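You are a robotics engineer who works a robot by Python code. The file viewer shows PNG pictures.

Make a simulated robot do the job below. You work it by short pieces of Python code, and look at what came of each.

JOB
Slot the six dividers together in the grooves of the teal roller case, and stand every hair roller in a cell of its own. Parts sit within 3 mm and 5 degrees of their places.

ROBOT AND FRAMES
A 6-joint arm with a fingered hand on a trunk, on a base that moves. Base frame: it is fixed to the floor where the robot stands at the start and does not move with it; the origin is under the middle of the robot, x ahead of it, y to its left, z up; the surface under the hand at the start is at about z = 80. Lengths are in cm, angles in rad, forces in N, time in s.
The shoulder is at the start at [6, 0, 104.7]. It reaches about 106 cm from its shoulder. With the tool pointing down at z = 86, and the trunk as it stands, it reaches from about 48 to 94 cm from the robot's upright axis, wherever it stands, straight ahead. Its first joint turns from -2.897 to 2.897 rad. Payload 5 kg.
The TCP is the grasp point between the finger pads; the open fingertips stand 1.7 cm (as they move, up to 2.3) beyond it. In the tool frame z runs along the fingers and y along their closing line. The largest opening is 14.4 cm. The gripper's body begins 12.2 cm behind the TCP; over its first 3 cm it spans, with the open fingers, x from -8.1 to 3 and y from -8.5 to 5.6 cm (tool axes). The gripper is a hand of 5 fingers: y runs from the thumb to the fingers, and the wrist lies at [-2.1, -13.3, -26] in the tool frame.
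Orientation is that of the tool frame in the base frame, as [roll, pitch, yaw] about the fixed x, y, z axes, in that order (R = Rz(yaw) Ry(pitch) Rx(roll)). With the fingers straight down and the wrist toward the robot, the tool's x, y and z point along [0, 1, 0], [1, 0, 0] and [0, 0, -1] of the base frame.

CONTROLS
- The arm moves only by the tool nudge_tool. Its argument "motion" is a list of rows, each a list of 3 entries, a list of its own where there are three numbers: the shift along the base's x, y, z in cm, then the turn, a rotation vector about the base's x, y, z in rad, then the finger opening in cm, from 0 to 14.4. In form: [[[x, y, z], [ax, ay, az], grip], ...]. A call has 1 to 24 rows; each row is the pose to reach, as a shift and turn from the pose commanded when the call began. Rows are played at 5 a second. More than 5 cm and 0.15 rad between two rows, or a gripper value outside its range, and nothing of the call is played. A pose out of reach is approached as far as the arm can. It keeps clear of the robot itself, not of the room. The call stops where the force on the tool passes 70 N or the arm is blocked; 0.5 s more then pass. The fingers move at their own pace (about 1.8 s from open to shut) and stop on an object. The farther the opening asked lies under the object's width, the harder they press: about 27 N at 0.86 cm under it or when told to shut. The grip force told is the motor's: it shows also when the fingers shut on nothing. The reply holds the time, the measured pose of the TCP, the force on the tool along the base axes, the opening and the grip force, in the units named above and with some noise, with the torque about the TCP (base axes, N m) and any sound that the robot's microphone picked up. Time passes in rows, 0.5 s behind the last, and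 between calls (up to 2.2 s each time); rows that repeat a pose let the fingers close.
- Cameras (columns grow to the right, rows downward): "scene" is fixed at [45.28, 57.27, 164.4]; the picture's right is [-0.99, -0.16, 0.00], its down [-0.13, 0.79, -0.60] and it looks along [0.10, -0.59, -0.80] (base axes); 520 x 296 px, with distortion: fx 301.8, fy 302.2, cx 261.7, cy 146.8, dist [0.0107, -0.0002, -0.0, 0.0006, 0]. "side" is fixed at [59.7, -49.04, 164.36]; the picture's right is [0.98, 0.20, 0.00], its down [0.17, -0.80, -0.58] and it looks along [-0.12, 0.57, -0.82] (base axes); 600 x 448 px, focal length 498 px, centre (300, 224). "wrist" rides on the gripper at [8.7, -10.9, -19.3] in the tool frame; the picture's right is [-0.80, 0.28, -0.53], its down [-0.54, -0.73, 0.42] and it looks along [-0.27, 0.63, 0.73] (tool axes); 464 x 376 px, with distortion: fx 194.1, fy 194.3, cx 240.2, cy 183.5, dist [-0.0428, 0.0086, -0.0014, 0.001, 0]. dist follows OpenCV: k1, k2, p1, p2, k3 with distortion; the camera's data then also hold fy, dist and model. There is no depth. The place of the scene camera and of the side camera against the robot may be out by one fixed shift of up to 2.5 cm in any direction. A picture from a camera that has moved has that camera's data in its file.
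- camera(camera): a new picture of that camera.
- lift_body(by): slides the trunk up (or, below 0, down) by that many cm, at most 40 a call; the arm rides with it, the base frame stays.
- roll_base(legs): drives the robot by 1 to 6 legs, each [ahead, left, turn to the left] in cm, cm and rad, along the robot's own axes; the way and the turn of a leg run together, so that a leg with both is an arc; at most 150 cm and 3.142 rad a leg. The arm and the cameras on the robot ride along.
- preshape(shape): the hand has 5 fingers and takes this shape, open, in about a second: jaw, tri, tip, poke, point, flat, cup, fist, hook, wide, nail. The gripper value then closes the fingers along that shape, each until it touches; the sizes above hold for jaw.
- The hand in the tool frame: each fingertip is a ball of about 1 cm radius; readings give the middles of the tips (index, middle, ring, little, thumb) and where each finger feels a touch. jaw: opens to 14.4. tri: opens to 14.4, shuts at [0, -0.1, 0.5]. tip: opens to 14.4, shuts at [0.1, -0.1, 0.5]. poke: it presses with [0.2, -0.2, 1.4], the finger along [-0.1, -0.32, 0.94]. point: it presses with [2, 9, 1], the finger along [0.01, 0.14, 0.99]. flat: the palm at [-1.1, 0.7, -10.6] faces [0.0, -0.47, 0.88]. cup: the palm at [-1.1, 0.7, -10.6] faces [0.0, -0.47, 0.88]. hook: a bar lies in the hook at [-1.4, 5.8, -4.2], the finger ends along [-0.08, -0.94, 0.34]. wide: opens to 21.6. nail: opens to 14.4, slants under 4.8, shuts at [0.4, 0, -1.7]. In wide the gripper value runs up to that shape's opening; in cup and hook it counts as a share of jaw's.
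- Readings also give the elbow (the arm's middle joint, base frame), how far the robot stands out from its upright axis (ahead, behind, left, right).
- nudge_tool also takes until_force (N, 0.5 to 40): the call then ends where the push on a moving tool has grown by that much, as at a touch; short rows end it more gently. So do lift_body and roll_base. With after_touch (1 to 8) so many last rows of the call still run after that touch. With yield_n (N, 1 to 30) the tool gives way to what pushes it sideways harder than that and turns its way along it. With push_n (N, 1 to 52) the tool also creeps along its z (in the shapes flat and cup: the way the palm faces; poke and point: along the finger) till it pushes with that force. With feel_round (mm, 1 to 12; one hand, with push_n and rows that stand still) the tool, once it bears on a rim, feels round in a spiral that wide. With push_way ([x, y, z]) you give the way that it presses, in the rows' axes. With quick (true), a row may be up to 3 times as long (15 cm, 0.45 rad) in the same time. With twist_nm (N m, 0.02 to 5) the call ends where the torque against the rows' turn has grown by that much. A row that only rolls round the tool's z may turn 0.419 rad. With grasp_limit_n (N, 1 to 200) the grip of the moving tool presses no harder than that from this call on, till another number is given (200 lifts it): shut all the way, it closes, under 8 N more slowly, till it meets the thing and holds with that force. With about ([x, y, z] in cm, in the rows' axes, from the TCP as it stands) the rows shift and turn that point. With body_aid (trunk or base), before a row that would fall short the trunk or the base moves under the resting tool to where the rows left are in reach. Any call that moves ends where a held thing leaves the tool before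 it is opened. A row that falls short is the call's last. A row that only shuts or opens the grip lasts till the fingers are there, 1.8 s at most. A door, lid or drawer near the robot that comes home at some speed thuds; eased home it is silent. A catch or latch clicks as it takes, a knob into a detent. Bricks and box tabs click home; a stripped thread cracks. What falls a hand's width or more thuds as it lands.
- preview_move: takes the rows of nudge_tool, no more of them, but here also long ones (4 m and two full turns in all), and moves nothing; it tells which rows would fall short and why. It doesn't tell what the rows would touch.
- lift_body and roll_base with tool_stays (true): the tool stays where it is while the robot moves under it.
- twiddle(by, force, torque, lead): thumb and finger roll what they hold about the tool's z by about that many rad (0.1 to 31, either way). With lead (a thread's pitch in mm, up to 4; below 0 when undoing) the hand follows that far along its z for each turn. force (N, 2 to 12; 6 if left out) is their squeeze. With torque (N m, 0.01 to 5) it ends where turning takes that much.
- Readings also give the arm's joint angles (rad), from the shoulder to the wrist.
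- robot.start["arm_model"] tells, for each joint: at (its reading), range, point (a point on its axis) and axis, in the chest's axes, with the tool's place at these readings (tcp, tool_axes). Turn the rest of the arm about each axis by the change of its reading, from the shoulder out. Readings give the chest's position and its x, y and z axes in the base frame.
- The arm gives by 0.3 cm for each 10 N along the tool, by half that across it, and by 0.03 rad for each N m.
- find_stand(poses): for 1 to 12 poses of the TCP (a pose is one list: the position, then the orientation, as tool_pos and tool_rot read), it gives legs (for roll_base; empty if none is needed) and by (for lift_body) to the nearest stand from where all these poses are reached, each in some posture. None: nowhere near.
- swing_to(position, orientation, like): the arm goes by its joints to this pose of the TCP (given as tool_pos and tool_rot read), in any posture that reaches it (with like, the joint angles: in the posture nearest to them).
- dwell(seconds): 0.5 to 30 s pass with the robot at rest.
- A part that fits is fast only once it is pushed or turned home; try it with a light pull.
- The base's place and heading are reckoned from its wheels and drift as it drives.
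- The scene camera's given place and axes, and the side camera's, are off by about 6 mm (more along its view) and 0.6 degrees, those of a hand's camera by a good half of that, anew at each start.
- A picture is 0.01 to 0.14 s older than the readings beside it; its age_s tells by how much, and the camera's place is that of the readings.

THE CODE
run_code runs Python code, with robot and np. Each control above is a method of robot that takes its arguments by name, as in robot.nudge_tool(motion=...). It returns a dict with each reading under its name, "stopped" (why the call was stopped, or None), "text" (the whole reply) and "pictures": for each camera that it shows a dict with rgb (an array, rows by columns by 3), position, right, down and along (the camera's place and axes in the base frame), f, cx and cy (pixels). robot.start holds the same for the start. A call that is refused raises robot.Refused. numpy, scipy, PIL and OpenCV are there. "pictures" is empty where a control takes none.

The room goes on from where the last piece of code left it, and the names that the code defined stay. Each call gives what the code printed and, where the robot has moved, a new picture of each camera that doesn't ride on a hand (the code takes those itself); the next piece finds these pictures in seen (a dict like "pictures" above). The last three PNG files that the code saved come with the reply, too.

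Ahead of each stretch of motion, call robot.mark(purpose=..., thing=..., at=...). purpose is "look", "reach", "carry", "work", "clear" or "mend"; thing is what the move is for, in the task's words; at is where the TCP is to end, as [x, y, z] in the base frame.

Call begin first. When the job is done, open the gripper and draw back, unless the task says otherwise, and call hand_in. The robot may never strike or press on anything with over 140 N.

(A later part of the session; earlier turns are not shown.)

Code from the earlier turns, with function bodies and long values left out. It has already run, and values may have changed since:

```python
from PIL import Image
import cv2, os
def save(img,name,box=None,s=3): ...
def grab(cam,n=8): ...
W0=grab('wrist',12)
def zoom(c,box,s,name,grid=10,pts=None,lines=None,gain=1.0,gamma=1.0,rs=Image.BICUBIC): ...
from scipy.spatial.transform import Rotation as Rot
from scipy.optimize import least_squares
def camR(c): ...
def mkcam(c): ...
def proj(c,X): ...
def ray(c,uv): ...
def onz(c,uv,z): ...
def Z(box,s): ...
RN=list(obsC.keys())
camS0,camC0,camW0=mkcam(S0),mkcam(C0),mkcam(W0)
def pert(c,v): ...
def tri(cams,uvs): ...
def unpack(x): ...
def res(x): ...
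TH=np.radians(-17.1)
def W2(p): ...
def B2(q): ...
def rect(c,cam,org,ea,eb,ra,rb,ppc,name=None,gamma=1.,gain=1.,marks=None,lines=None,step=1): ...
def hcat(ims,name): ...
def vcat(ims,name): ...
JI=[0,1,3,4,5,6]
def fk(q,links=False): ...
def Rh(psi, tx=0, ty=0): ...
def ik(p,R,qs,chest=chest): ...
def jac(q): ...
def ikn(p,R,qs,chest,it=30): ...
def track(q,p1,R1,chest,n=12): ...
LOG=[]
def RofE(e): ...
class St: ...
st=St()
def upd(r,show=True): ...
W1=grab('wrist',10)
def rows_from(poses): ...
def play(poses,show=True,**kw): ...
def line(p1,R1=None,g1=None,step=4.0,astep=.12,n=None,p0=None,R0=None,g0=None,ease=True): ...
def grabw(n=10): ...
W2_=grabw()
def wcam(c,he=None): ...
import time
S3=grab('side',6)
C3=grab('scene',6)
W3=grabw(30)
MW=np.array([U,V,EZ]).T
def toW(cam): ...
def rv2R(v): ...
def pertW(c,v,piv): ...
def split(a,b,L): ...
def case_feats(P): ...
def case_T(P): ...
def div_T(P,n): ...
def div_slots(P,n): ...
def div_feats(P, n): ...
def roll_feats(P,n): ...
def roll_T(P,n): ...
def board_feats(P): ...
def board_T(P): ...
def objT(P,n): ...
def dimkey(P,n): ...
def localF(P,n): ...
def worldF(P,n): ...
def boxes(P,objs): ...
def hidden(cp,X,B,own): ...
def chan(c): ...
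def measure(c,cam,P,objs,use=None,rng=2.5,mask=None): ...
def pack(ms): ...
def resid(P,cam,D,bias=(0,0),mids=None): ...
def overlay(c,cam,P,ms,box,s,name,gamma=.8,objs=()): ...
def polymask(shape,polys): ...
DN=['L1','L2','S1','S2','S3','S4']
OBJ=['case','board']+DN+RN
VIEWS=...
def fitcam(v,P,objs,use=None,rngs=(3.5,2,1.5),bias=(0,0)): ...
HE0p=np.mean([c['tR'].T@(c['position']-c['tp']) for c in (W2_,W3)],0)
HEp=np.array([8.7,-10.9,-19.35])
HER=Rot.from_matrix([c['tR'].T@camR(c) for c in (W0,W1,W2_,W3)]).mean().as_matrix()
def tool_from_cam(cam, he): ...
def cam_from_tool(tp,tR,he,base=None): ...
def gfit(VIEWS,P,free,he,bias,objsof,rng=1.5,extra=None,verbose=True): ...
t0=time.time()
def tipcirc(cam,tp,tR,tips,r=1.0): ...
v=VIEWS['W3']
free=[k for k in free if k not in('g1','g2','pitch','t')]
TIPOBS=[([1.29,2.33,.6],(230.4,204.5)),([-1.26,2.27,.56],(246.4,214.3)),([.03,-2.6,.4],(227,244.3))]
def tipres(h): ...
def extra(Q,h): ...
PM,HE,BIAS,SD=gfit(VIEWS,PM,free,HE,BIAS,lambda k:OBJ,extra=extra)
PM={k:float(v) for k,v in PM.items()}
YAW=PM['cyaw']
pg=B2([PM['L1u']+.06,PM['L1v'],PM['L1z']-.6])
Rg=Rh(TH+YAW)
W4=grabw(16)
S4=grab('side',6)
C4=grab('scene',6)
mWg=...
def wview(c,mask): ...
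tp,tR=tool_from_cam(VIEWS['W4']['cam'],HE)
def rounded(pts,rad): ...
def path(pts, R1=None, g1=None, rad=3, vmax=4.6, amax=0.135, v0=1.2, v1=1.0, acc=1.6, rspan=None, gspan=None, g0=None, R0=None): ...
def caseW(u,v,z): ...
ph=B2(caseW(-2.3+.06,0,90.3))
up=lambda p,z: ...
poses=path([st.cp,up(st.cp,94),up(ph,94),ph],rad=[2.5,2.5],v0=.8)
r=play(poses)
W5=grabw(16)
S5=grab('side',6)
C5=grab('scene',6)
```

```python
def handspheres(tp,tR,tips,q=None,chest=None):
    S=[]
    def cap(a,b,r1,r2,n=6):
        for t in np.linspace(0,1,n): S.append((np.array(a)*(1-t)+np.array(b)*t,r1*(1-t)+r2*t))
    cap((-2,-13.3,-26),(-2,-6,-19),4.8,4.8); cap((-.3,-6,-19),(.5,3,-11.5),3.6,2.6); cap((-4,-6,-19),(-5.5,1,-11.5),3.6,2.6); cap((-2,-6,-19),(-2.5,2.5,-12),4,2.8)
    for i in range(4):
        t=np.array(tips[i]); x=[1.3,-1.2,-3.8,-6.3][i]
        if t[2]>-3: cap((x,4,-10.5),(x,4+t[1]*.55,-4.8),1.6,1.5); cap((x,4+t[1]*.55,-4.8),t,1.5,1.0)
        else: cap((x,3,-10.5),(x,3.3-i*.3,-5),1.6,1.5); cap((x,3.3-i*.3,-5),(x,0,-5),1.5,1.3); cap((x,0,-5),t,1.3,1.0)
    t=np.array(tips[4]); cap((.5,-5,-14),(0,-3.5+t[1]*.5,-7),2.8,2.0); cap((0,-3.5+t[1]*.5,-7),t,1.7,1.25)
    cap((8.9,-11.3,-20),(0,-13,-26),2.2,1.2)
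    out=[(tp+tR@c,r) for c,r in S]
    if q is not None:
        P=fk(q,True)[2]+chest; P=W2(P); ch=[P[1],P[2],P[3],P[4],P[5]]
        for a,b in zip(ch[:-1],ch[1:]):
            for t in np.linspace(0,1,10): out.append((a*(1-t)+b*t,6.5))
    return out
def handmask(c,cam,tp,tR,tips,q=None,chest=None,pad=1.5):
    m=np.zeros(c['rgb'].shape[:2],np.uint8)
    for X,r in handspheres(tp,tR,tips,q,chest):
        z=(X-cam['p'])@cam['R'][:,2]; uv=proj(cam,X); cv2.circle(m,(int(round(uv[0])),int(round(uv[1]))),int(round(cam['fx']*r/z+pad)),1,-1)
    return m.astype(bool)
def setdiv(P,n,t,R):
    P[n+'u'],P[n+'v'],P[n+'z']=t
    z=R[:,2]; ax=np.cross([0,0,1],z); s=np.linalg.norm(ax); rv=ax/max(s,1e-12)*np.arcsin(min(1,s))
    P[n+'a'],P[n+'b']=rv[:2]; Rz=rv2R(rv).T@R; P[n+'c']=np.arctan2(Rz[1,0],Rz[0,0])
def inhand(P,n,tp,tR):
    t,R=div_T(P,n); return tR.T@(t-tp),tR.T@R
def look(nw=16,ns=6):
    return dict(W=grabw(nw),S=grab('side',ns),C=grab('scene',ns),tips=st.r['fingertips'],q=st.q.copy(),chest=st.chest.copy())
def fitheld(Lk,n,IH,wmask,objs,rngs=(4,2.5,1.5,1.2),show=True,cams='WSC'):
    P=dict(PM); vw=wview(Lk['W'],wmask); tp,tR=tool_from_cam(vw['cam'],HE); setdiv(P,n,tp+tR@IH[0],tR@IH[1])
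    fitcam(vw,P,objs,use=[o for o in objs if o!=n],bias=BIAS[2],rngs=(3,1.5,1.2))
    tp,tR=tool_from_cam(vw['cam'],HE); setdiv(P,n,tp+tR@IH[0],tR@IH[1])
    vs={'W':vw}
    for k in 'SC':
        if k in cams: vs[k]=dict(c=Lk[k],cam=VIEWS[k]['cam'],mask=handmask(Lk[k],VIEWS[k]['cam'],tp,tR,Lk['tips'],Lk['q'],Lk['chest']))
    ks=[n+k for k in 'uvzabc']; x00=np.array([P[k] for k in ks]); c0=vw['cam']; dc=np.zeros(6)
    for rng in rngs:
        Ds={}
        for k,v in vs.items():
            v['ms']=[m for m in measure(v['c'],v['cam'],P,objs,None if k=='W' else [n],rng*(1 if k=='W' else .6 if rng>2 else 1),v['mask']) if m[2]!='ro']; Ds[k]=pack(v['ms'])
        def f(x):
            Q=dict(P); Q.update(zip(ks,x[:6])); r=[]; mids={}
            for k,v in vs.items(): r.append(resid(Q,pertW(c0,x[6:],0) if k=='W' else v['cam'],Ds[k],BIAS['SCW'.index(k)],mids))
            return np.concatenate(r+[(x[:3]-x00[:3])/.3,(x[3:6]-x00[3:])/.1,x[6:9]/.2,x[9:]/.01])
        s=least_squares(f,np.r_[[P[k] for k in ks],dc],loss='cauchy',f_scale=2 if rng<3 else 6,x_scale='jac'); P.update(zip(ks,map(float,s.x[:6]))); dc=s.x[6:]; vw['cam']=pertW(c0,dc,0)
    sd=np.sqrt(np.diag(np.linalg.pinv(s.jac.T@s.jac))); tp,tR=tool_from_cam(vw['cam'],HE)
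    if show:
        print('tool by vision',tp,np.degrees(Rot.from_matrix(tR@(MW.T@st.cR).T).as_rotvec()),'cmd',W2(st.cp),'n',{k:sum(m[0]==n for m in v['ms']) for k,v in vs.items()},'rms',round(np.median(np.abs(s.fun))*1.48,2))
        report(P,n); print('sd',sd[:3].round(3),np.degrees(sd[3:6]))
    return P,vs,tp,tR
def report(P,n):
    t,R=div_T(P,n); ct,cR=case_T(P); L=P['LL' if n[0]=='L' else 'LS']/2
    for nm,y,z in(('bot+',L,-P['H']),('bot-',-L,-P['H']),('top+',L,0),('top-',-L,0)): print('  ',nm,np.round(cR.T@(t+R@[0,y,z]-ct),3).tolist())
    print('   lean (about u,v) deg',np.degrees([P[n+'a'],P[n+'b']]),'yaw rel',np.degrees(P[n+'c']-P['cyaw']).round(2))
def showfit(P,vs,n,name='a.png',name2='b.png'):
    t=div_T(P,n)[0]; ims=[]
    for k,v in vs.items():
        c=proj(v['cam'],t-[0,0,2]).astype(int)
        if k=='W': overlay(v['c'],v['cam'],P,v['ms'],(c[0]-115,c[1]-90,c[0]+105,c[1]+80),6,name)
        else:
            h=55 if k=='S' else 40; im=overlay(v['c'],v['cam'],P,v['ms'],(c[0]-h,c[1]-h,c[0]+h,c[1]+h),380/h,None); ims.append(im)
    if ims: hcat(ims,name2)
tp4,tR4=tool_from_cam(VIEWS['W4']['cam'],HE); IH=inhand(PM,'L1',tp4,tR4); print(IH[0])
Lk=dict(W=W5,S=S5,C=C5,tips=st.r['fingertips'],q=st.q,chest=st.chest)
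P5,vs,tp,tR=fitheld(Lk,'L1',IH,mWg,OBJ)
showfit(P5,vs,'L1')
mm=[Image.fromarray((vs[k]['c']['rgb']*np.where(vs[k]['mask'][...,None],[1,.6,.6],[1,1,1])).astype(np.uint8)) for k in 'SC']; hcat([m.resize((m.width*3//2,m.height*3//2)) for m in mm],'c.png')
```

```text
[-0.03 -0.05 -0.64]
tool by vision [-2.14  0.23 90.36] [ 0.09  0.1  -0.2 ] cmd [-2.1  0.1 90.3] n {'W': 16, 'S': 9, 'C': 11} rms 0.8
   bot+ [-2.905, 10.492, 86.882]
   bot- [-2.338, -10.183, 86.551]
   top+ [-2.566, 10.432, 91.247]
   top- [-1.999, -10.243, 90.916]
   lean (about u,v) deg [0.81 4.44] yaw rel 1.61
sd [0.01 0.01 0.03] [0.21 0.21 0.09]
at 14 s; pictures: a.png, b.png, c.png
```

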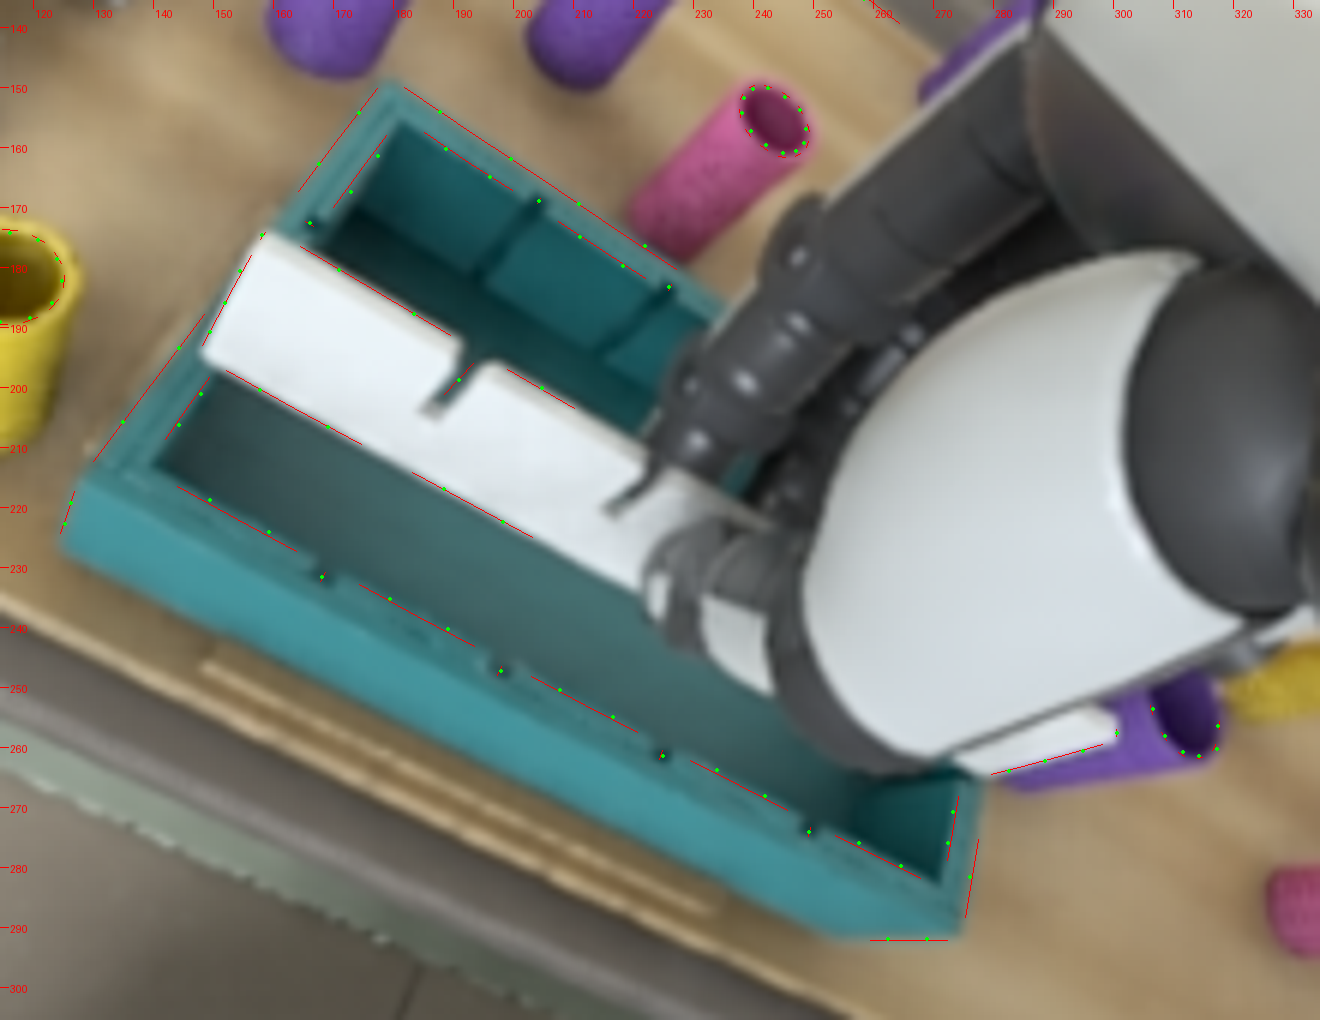

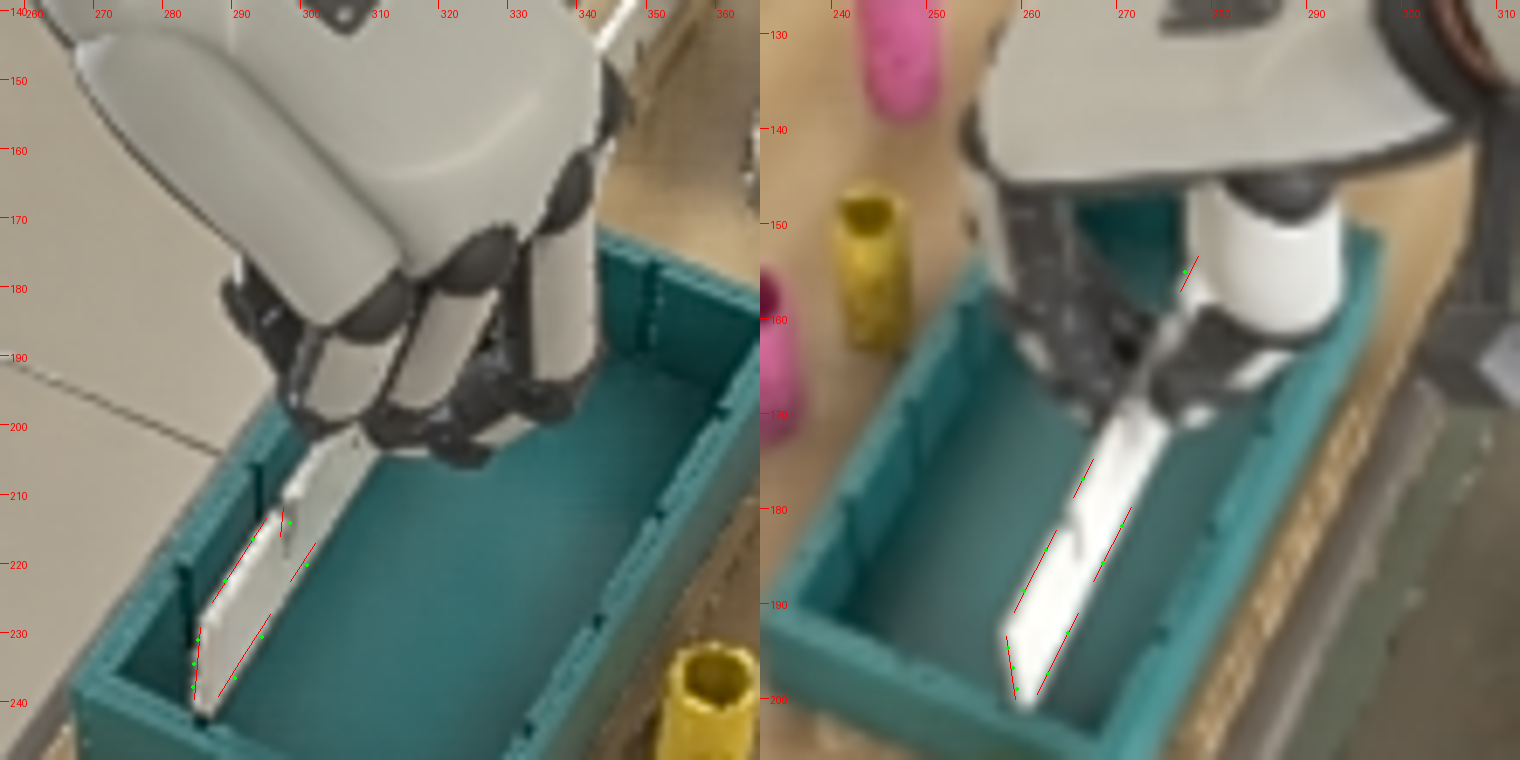

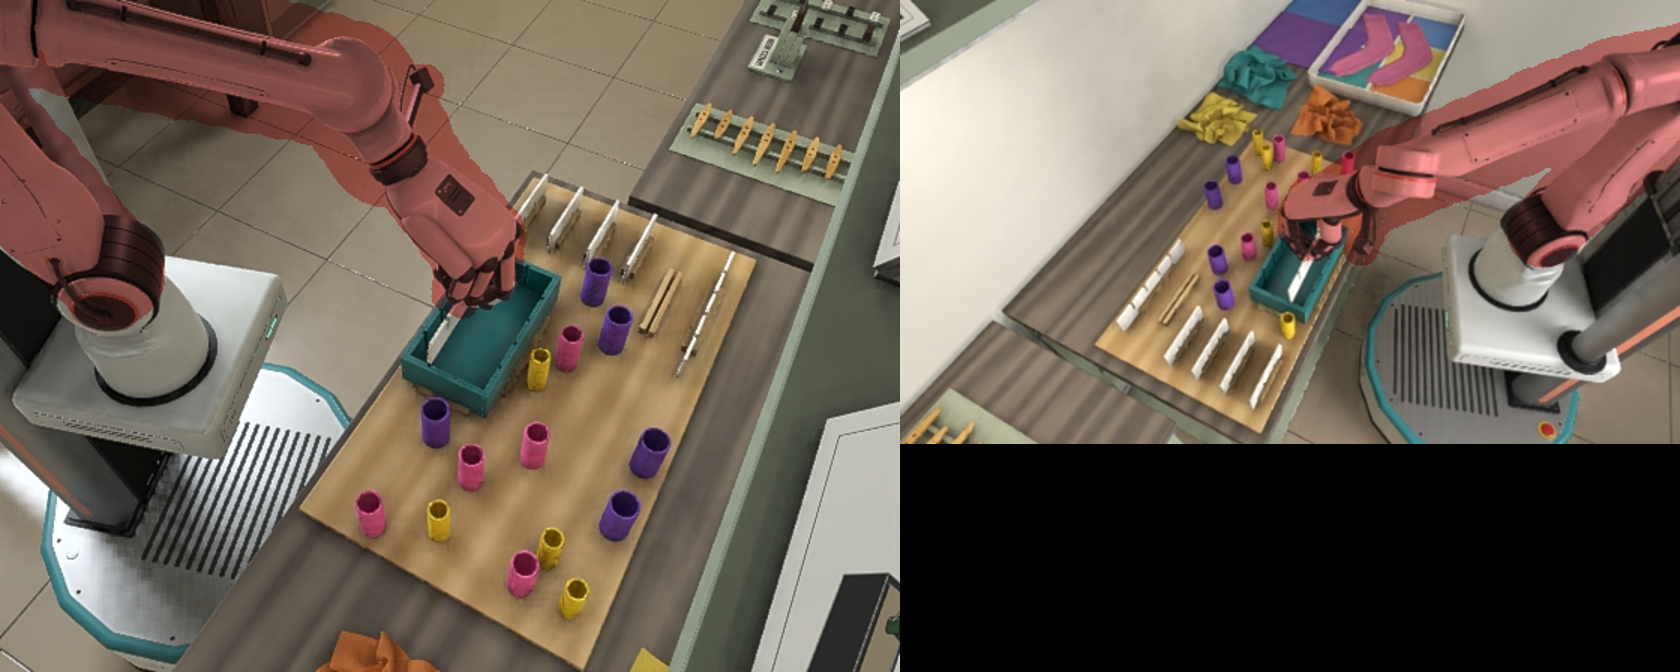

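```python
def target_cmd(P,n,tt,Rt):
    t,R=div_T(P,n); dR=Rt@R.T; cpw=W2(st.cp)
    return B2(tt+dR@(cpw-t)), MW@dR@MW.T@st.cR
IH=inhand(P5,'L1',tp,tR); print(IH[0],np.degrees(Rot.from_matrix(IH[1]@np.array([[0,1,0],[1,0,0],[0,0,-1.]])).as_rotvec()))
p1,R1=target_cmd(P5,'L1',caseW(-2.3,0,PM['zrim']+.25+PM['H']),rv2R([0,0,PM['cyaw']]))
print(W2(p1))
r=play(line(p1,R1,n=3,ease=False))
Lk=look(); P6,vs,tp,tR=fitheld(Lk,'L1',IH,mWg,OBJ,rngs=(2,1.5,1.2)); showfit(P6,vs,'L1')
IH=inhand(P6,'L1',tp,tR); print(IH[0],np.degrees(Rot.from_matrix(IH[1]@np.array([[0,1,0],[1,0,0],[0,0,-1.]])).as_rotvec()))
```

```text
[-0.03  0.   -0.72] [ 4.34  0.76 -1.8 ]
[-2.06 -0.01 89.84]
t 14.7 stop None uvz [-2.15 -0.01 89.88] rot err deg [-2.12 -3.56 -1.76] F(uvz) [ 0.24 -0.45  0.1 ] T [-0.01  0.02 -0.02] open 0.01 grip 27.2
tool by vision [-2.15  0.1  89.88] [-0.05  0.28  0.1 ] cmd [-2.06 -0.01 89.84] n {'W': 16, 'S': 10, 'C': 11} rms 1.0
   bot+ [-1.97, 10.224, 86.183]
   bot- [-2.753, -10.446, 86.246]
   top+ [-1.912, 10.235, 90.562]
   top- [-2.695, -10.435, 90.624]
   lean (about u,v) deg [-0.14  0.76] yaw rel -2.17
sd [0.02 0.01 0.03] [0.19 0.23 0.08]
[-0.11  0.04 -0.71] [4.93 0.66 0.65]
at 15 s; pictures: scene, side, a.png, b.png
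```

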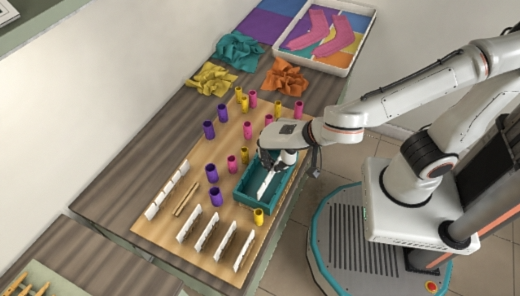

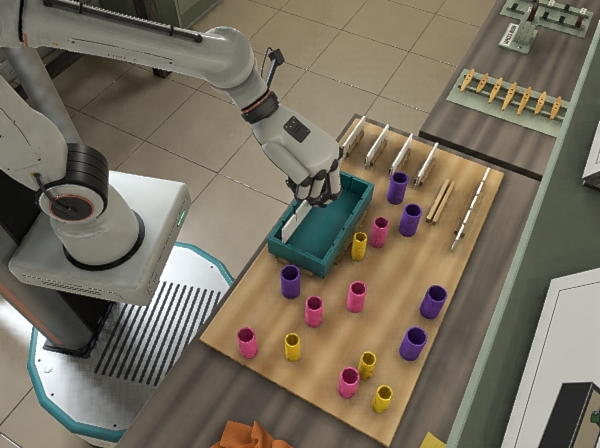

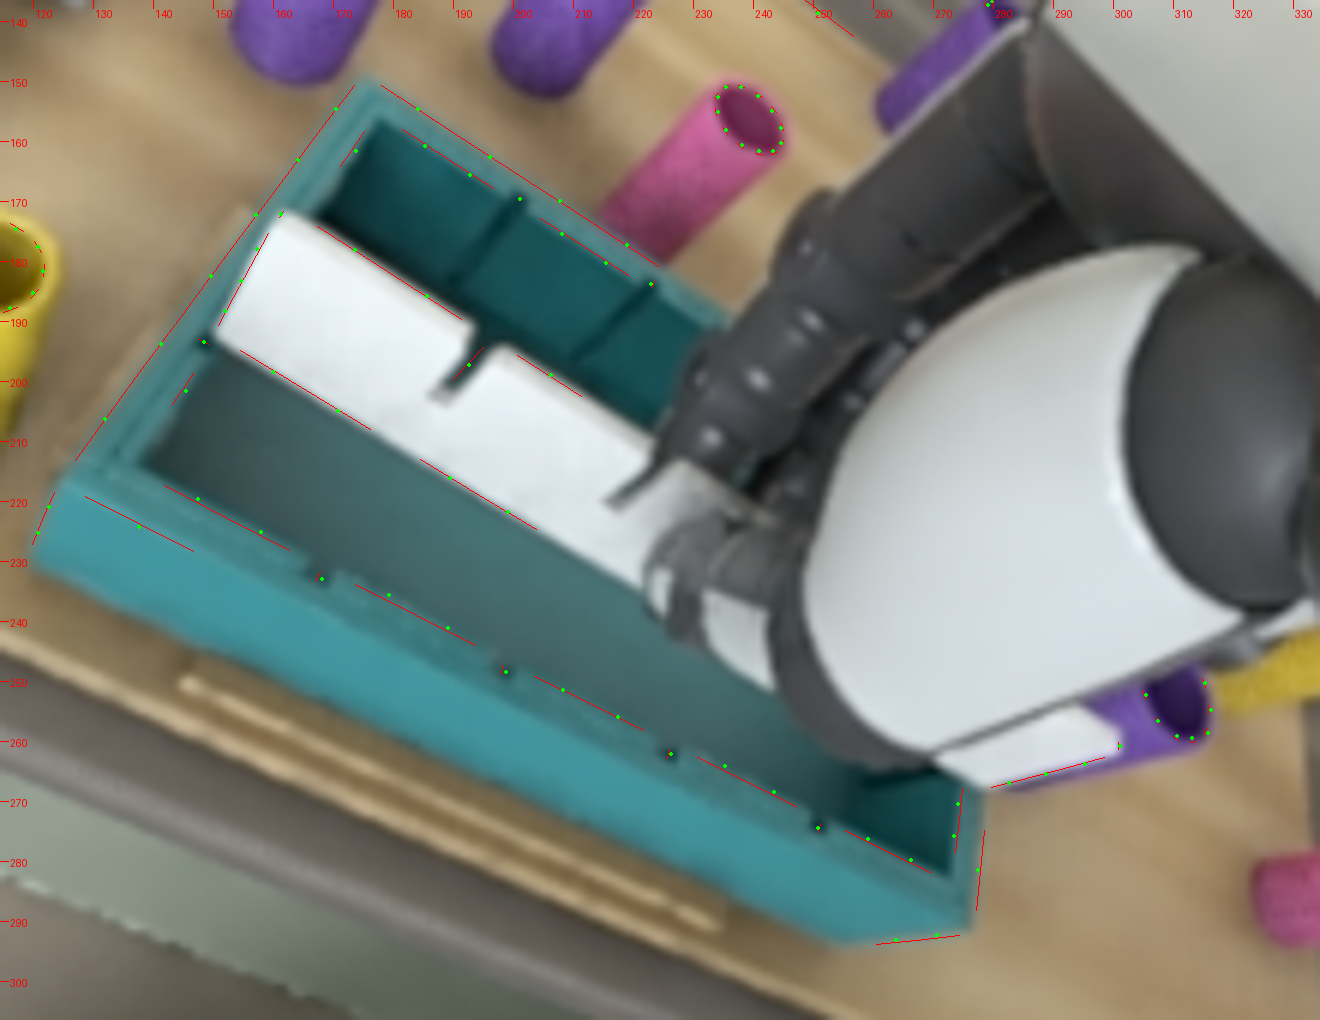

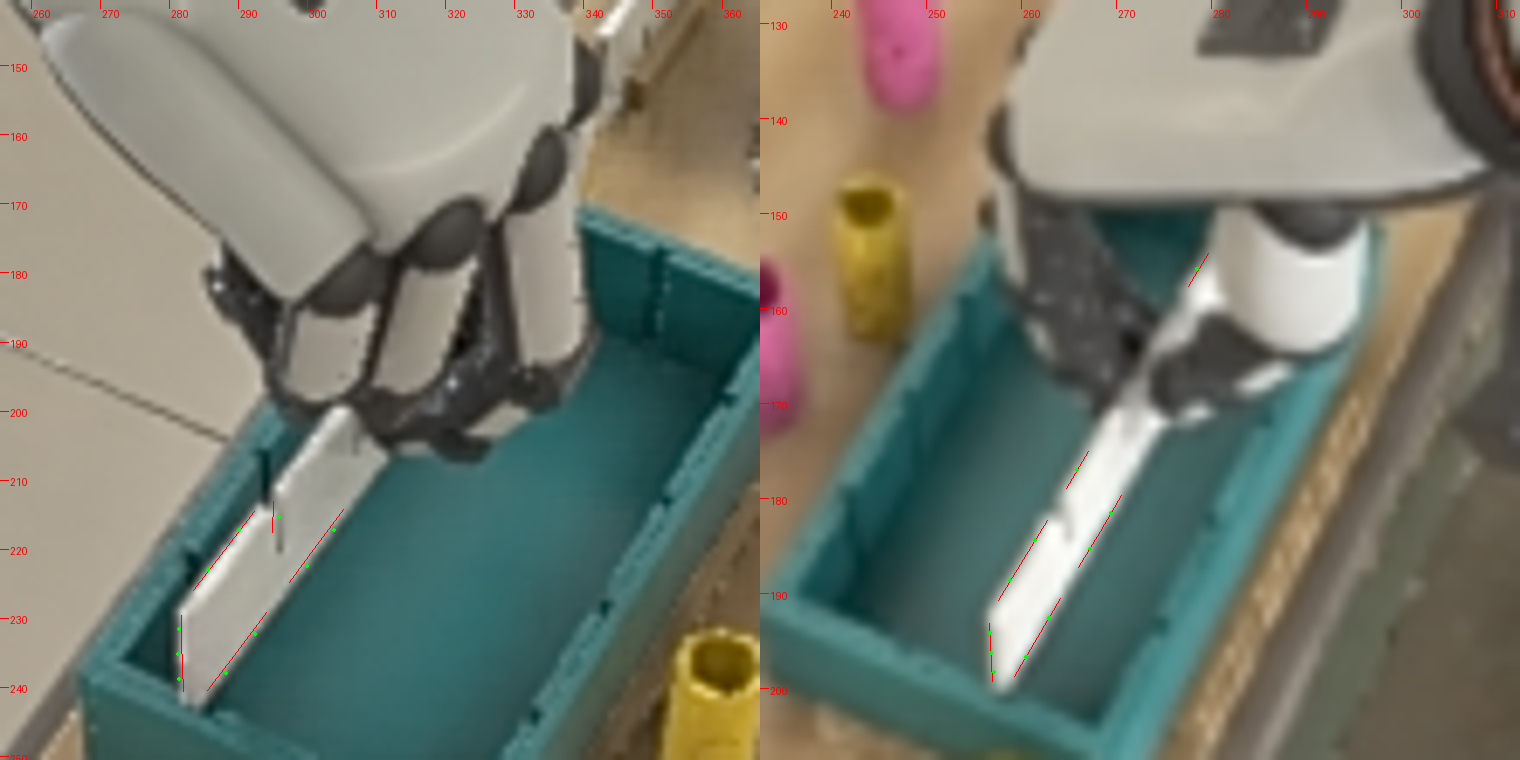

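```python
print(st.r['fingertips'],st.r['touch'])
FL=np.array([[0,1,0],[1,0,0],[0,0,-1.]])
def ihs(IH): return np.r_[IH[0],np.degrees(Rot.from_matrix(IH[1]@FL).as_rotvec())]
for i in range(3):
    r=upd(robot.dwell(seconds=.5)); print(r['fingertips'][:2],r['fingertips'][4],r['touch'],r.get('mean force'))
    Lk=look(8,3); P6,vs,tp,tR=fitheld(Lk,'L1',IH,mWg,OBJ,rngs=(4,2,1.2)); IH=inhand(P6,'L1',tp,tR); print('IH',ihs(IH))
```

```text
[[1.12, 0.74, 0.62], [-1.23, 0.8, 0.58], [-3.45, -0.58, -9.37], [-5.34, -0.79, -10.03], [0.02, -1.18, 0.33]] [[1.1, 0.13, 0.51], [-1.29, 0.0, 0.41], None, None, [0.0, -0.37, 0.41]]
t 15.2 stop None uvz [-2.09  0.1  89.84] rot err deg [-1.95 -4.16 -1.71] F(uvz) [-0.57 -0.18 -0.2 ] T [-0.    0.01  0.  ] open 0.01 grip 27.3
[[1.12, 0.74, 0.62], [-1.23, 0.8, 0.58]] [0.02, -1.18, 0.33] [[1.12, 0.11, 0.54], [-1.12, -0.01, 0.4], None, None, [-0.03, -0.28, 0.37]] [0.04, 0.03, 0.23]
tool by vision [-2.07  0.15 89.9 ] [ 0.16 -0.2   0.08] cmd [-2.06 -0.01 89.84] n {'W': 16, 'S': 10, 'C': 11} rms 0.96
   bot+ [-1.839, 10.275, 86.222]
   bot- [-2.682, -10.393, 86.283]
   top+ [-1.818, 10.287, 90.6]
   top- [-2.662, -10.381, 90.661]
   lean (about u,v) deg [-0.16  0.27] yaw rel -2.34
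sd [0.02 0.02 0.03] [0.2  0.23 0.09]
IH [-0.11  0.03 -0.73  4.91  0.43  0.8 ]
t 15.7 stop None uvz [-2.1   0.11 89.84] rot err deg [-1.95 -4.16 -1.71] F(uvz) [ 0.9   0.49 -0.3 ] T [-0.01  0.02  0.  ] open 0.01 grip 27.4
[[1.12, 0.74, 0.62], [-1.23, 0.8, 0.58]] [0.02, -1.18, 0.33] [[1.07, 0.05, 0.54], [-1.19, -0.02, 0.36], None, None, [0.01, -0.31, 0.42]] [0.19, 0.2, -0.16]
tool by vision [-2.06  0.16 89.9 ] [ 0.17 -0.21  0.1 ] cmd [-2.06 -0.01 89.84] n {'W': 16, 'S': 10, 'C': 11} rms 0.92
   bot+ [-1.832, 10.279, 86.207]
   bot- [-2.676, -10.389, 86.289]
   top+ [-1.812, 10.295, 90.586]
   top- [-2.655, -10.373, 90.667]
   lean (about u,v) deg [-0.21  0.27] yaw rel -2.34
sd [0.02 0.02 0.03] [0.2  0.23 0.09]
IH [-0.11  0.03 -0.73  4.91  0.36  0.81]
t 16.2 stop None uvz [-2.1   0.11 89.84] rot err deg [-1.95 -4.16 -1.71] F(uvz) [0.04 0.54 0.  ] T [0.03 0.04 0.02] open 0.01 grip 27.0
[[1.12, 0.74, 0.62], [-1.23, 0.8, 0.58]] [0.02, -1.18, 0.33] [[1.15, 0.08, 0.54], [-1.17, -0.01, 0.4], None, None, [0.11, -0.3, 0.47]] [-0.01, -0.14, -0.61]
tool by vision [-2.07  0.16 89.9 ] [ 0.16 -0.2   0.09] cmd [-2.06 -0.01 89.84] n {'W': 16, 'S': 10, 'C': 11} rms 0.96
   bot+ [-1.83, 10.278, 86.2]
   bot- [-2.68, -10.389, 86.297]
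   top+ [-1.806, 10.298, 90.578]
   top- [-2.657, -10.37, 90.675]
   lean (about u,v) deg [-0.26  0.3 ] yaw rel -2.36
sd [0.02 0.02 0.03] [0.2  0.23 0.09]
IH [-0.11  0.03 -0.72  4.94  0.33  0.82]
at 16 s; pictures: scene, side
```

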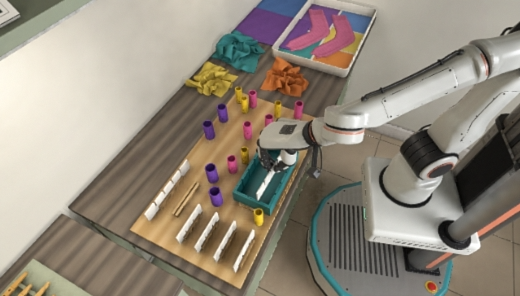

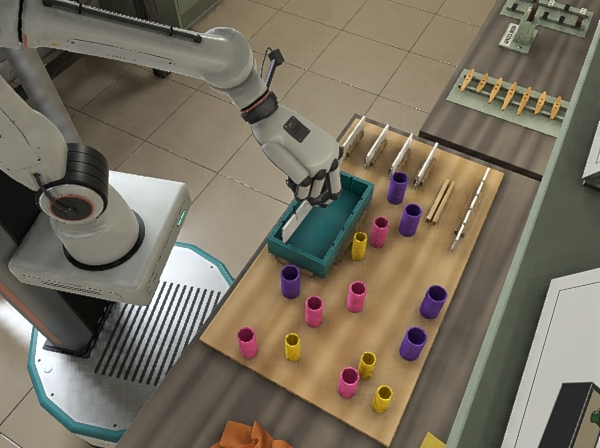

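```python
p1,R1=target_cmd(P6,'L1',caseW(-2.3,0,PM['zrim']+.2+PM['H']),rv2R([0,0,PM['cyaw']]))
print(W2(p1))
r=play(line(p1,R1,n=2,ease=False)); r=upd(robot.dwell(seconds=.5)); print(r['fingertips'])
Lk=look(); P6,vs,tp,tR=fitheld(Lk,'L1',IH,mWg,OBJ,rngs=(3,1.5,1.2)); showfit(P6,vs,'L1')
IH=inhand(P6,'L1',tp,tR); print(ihs(IH))
```

```text
[-2.12  0.03 89.78]
t 17.1 stop None uvz [-2.23  0.06 89.77] rot err deg [-2.17 -4.17  0.36] F(uvz) [ 0.39  0.43 -0.9 ] T [-0.    0.01 -0.02] open 0.0 grip 26.8
t 17.6 stop None uvz [-2.22  0.06 89.77] rot err deg [-2.17 -4.17  0.36] F(uvz) [-1.32  0.22  0.5 ] T [-0.01 -0.   -0.04] open 0.0 grip 26.9
[[1.12, 0.74, 0.62], [-1.16, 0.71, 0.47], [-3.45, -0.58, -9.37], [-5.34, -0.79, -10.03], [0.02, -1.18, 0.33]]
tool by vision [-2.2   0.1  89.82] [-0.25  0.06 -0.13] cmd [-2.12  0.03 89.78] n {'W': 16, 'S': 10, 'C': 11} rms 0.91
   bot+ [-2.349, 10.217, 86.081]
   bot- [-2.416, -10.467, 86.245]
   top+ [-2.335, 10.252, 90.459]
   top- [-2.401, -10.433, 90.623]
   lean (about u,v) deg [-0.45  0.19] yaw rel -0.18
sd [0.01 0.01 0.03] [0.19 0.22 0.08]
[-0.1   0.03 -0.72  4.88  0.29  0.78]
at 18 s; pictures: scene, side, a.png, b.png
```

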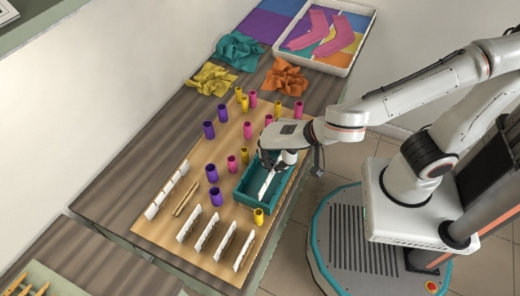

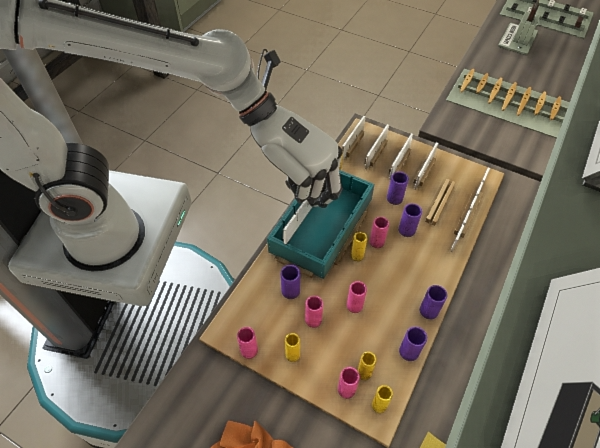

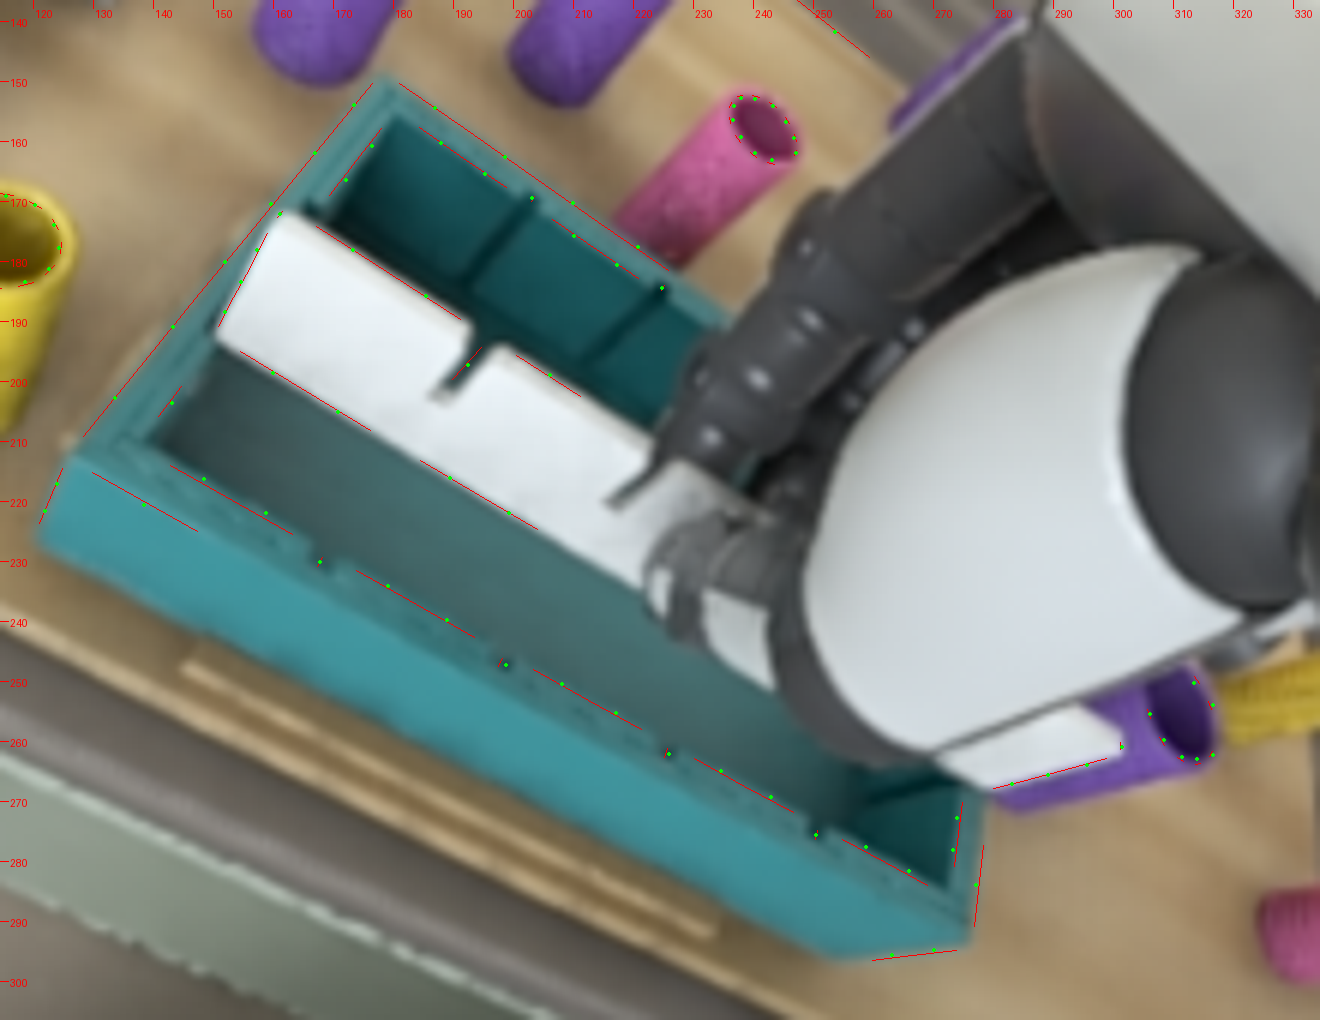

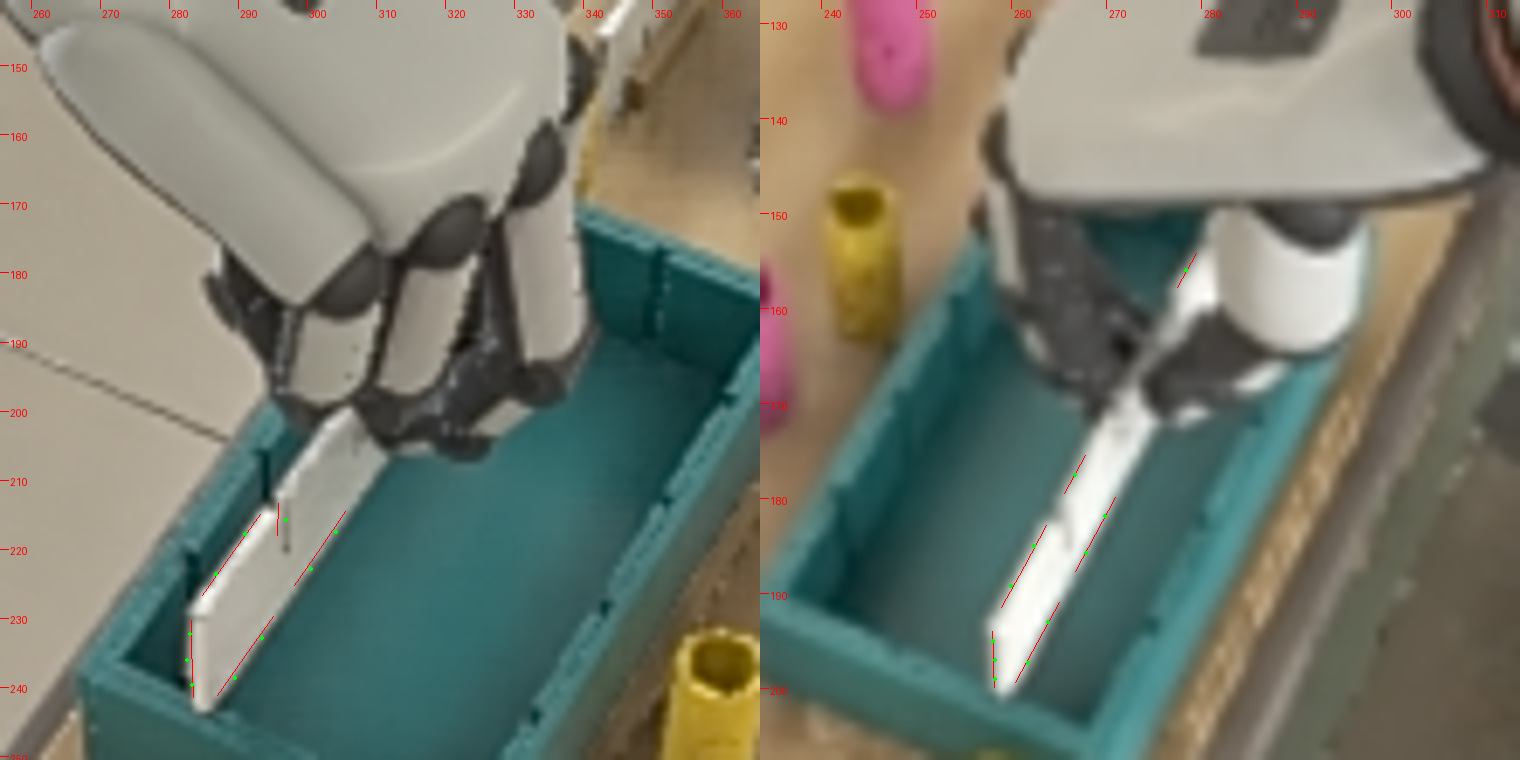

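```python
def jerr(q,dp,dr):
    return np.linalg.solve(jac(q),np.r_[MW@dp,30*MW@np.radians(dr)])
for i,l in enumerate(LOG): print(i,l['time_s'],np.array(l['joint angles'])[JI].tolist(),l['chest position'],l['chest axes'][2])
qs=[np.array(l['joint angles']) for l in LOG]
for nm,i,dp,dr in(('A',5,(-.01,.02,-.04),(-.01,.07,-.2)),('B',6,(-.04,.13,.06),(.09,.1,-.2)),('C1',7,(-.09,.11,.04),(-.05,.28,.1)),('C2',8,(-.01,.17,.06),(.16,-.2,.09)),('D',12,(-.08,.07,.04),(-.25,.06,-.13))):
    print(nm,(jerr(qs[i],np.array(dp),np.array(dr))*1000).round(1))
print('down dir',np.linalg.solve(jac(qs[-1]),[0,0,-1,0,0,0])*1000)
```

```text
0 2.0 [0.883, -0.188, 1.957, 0.255, 1.185, -1.431] [0.02, -0.09, 92.75] [0.0002, -0.0002, 1.0]
1 2.9 [0.883, -0.188, 1.958, 0.255, 1.183, -1.429] [0.02, -0.09, 92.74] [0.0002, -0.0002, 1.0]
2 6.0 [0.113, -0.134, 1.967, -0.23, 0.771, -0.148] [0.06, -0.04, 92.74] [0.0006, 0.0003, 1.0]
3 8.3 [-0.36, 0.44, 1.407, -0.775, 0.967, 0.665] [0.13, 0.11, 92.84] [0.0013, 0.001, 1.0]
4 9.4 [-0.358, 0.476, 1.475, -0.803, 0.866, 0.778] [0.13, 0.11, 92.84] [0.0013, 0.001, 1.0]
5 11.1 [-0.358, 0.476, 1.477, -0.805, 0.864, 0.782] [0.14, 0.11, 92.83] [0.0014, 0.0009, 1.0]
6 13.7 [-0.347, -0.325, 2.264, -0.792, 0.871, 0.756] [0.01, 0.19, 92.67] [0.0003, 0.0006, 1.0]
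7 14.7 [-0.401, -0.346, 2.318, -0.951, 0.86, 0.941] [0.0, 0.18, 92.67] [0.0002, 0.0006, 1.0]
8 15.2 [-0.403, -0.349, 2.323, -0.962, 0.853, 0.958] [0.0, 0.18, 92.67] [0.0002, 0.0006, 1.0]
9 15.7 [-0.403, -0.347, 2.323, -0.962, 0.853, 0.958] [0.0, 0.18, 92.67] [0.0002, 0.0006, 1.0]
10 16.2 [-0.403, -0.347, 2.323, -0.962, 0.853, 0.958] [0.0, 0.18, 92.67] [0.0002, 0.0006, 1.0]
11 17.1 [-0.391, -0.361, 2.335, -0.932, 0.819, 0.915] [0.0, 0.18, 92.67] [0.0002, 0.0006, 1.0]
12 17.6 [-0.391, -0.361, 2.335, -0.932, 0.819, 0.915] [0.0, 0.18, 92.67] [0.0002, 0.0006, 1.0]
A [-0.8  1.7 -2.  -1.5  3.8  2.5]
B [-3.4  1.8 -3.4 -0.9  5.7  3.7]
C1 [-1.9  1.8 -4.4  6.5  5.4 -9.3]
C2 [-3.9 -0.7  0.5 -3.6 -2.   7.2]
D [-6.6  2.2 -3.4 -6.8 11.4  2.7]
down dir [ -0.01  10.05  17.68 -14.48 -24.67  35.19]
at 18 s; pictures: none, as the robot has not moved
```

```python
robot.mark(purpose='work',thing='long divider',at=B2(caseW(-2.24,0,85.1)).round(1).tolist())
p0=st.cp+MW@np.array([.06,.07,0.03]); R0=Rot.from_rotvec(MW@np.radians([.15,0,.2])).as_matrix()@st.cR
poses=[(p0-[0,0,d],R0,0) for d in (0,.15,.3,.5,.75,1.1,1.5,2,2.5,3,3.4)]
r=play(poses,until_force=2.5); print(r['text'][:420])
Lk=look(); P6,vs,tp,tR=fitheld(Lk,'L1',IH,mWg,OBJ,rngs=(3,1.5,1.2)); showfit(P6,vs,'L1')
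print(ihs(inhand(P6,'L1',tp,tR)))
```

```text
t 19.5 stop stopped in row 7: the force on the tool changed by as much as was asked; the commanded pose now lies on the row's line, as far along as the tool got uvz [-2.08  0.13 89.09] rot err deg [-2.24 -4.21  0.36] F(uvz) [-1.28 -0.6  -0.6 ] T [-0.01  0.02 -0.05] open 0.0 grip 26.8
time_s: 19.5
tool_pos: [49.51, 8.98, 89.09]
tool_rot: [3.06, 0.016, 1.278]
ft_force: [-1.4, -0.2, -0.6]
wrist_torque: [0.0, 0.02, -0.05]
opening: 0.0
grip_force: 26.8
shape: tri
fingertips: [[1.44, 0.71, 0.59], [-1.16, 0.71, 0.47], [-3.45, -0.58, -9.37], [-5.34, -0.79, -10.03], [0.08, -1.15, 0.35]]
touch: [[1.39, 0.02, 0.48], [-1.14, 0.01, 0.37], -, -, [0.08, -0.41, 0.37]]
joint angles: [-0.391, -0.347, 0.0, 2.344, -
tool by vision [-2.08  0.17 89.08] [ 0.14  0.06 -0.11] cmd [-2.08  0.13 89.09] n {'W': 14, 'S': 10, 'C': 9} rms 0.84
   bot+ [-2.287, 10.366, 85.176]
   bot- [-2.319, -10.316, 85.548]
   top+ [-2.207, 10.444, 89.553]
   top- [-2.239, -10.238, 89.925]
   lean (about u,v) deg [-1.02  1.06] yaw rel -0.1
sd [0.02 0.02 0.03] [0.22 0.24 0.09]
[ 0.02  0.05 -0.65  5.68 -0.27  0.54]
at 19 s; pictures: scene, side, a.png, b.png
```

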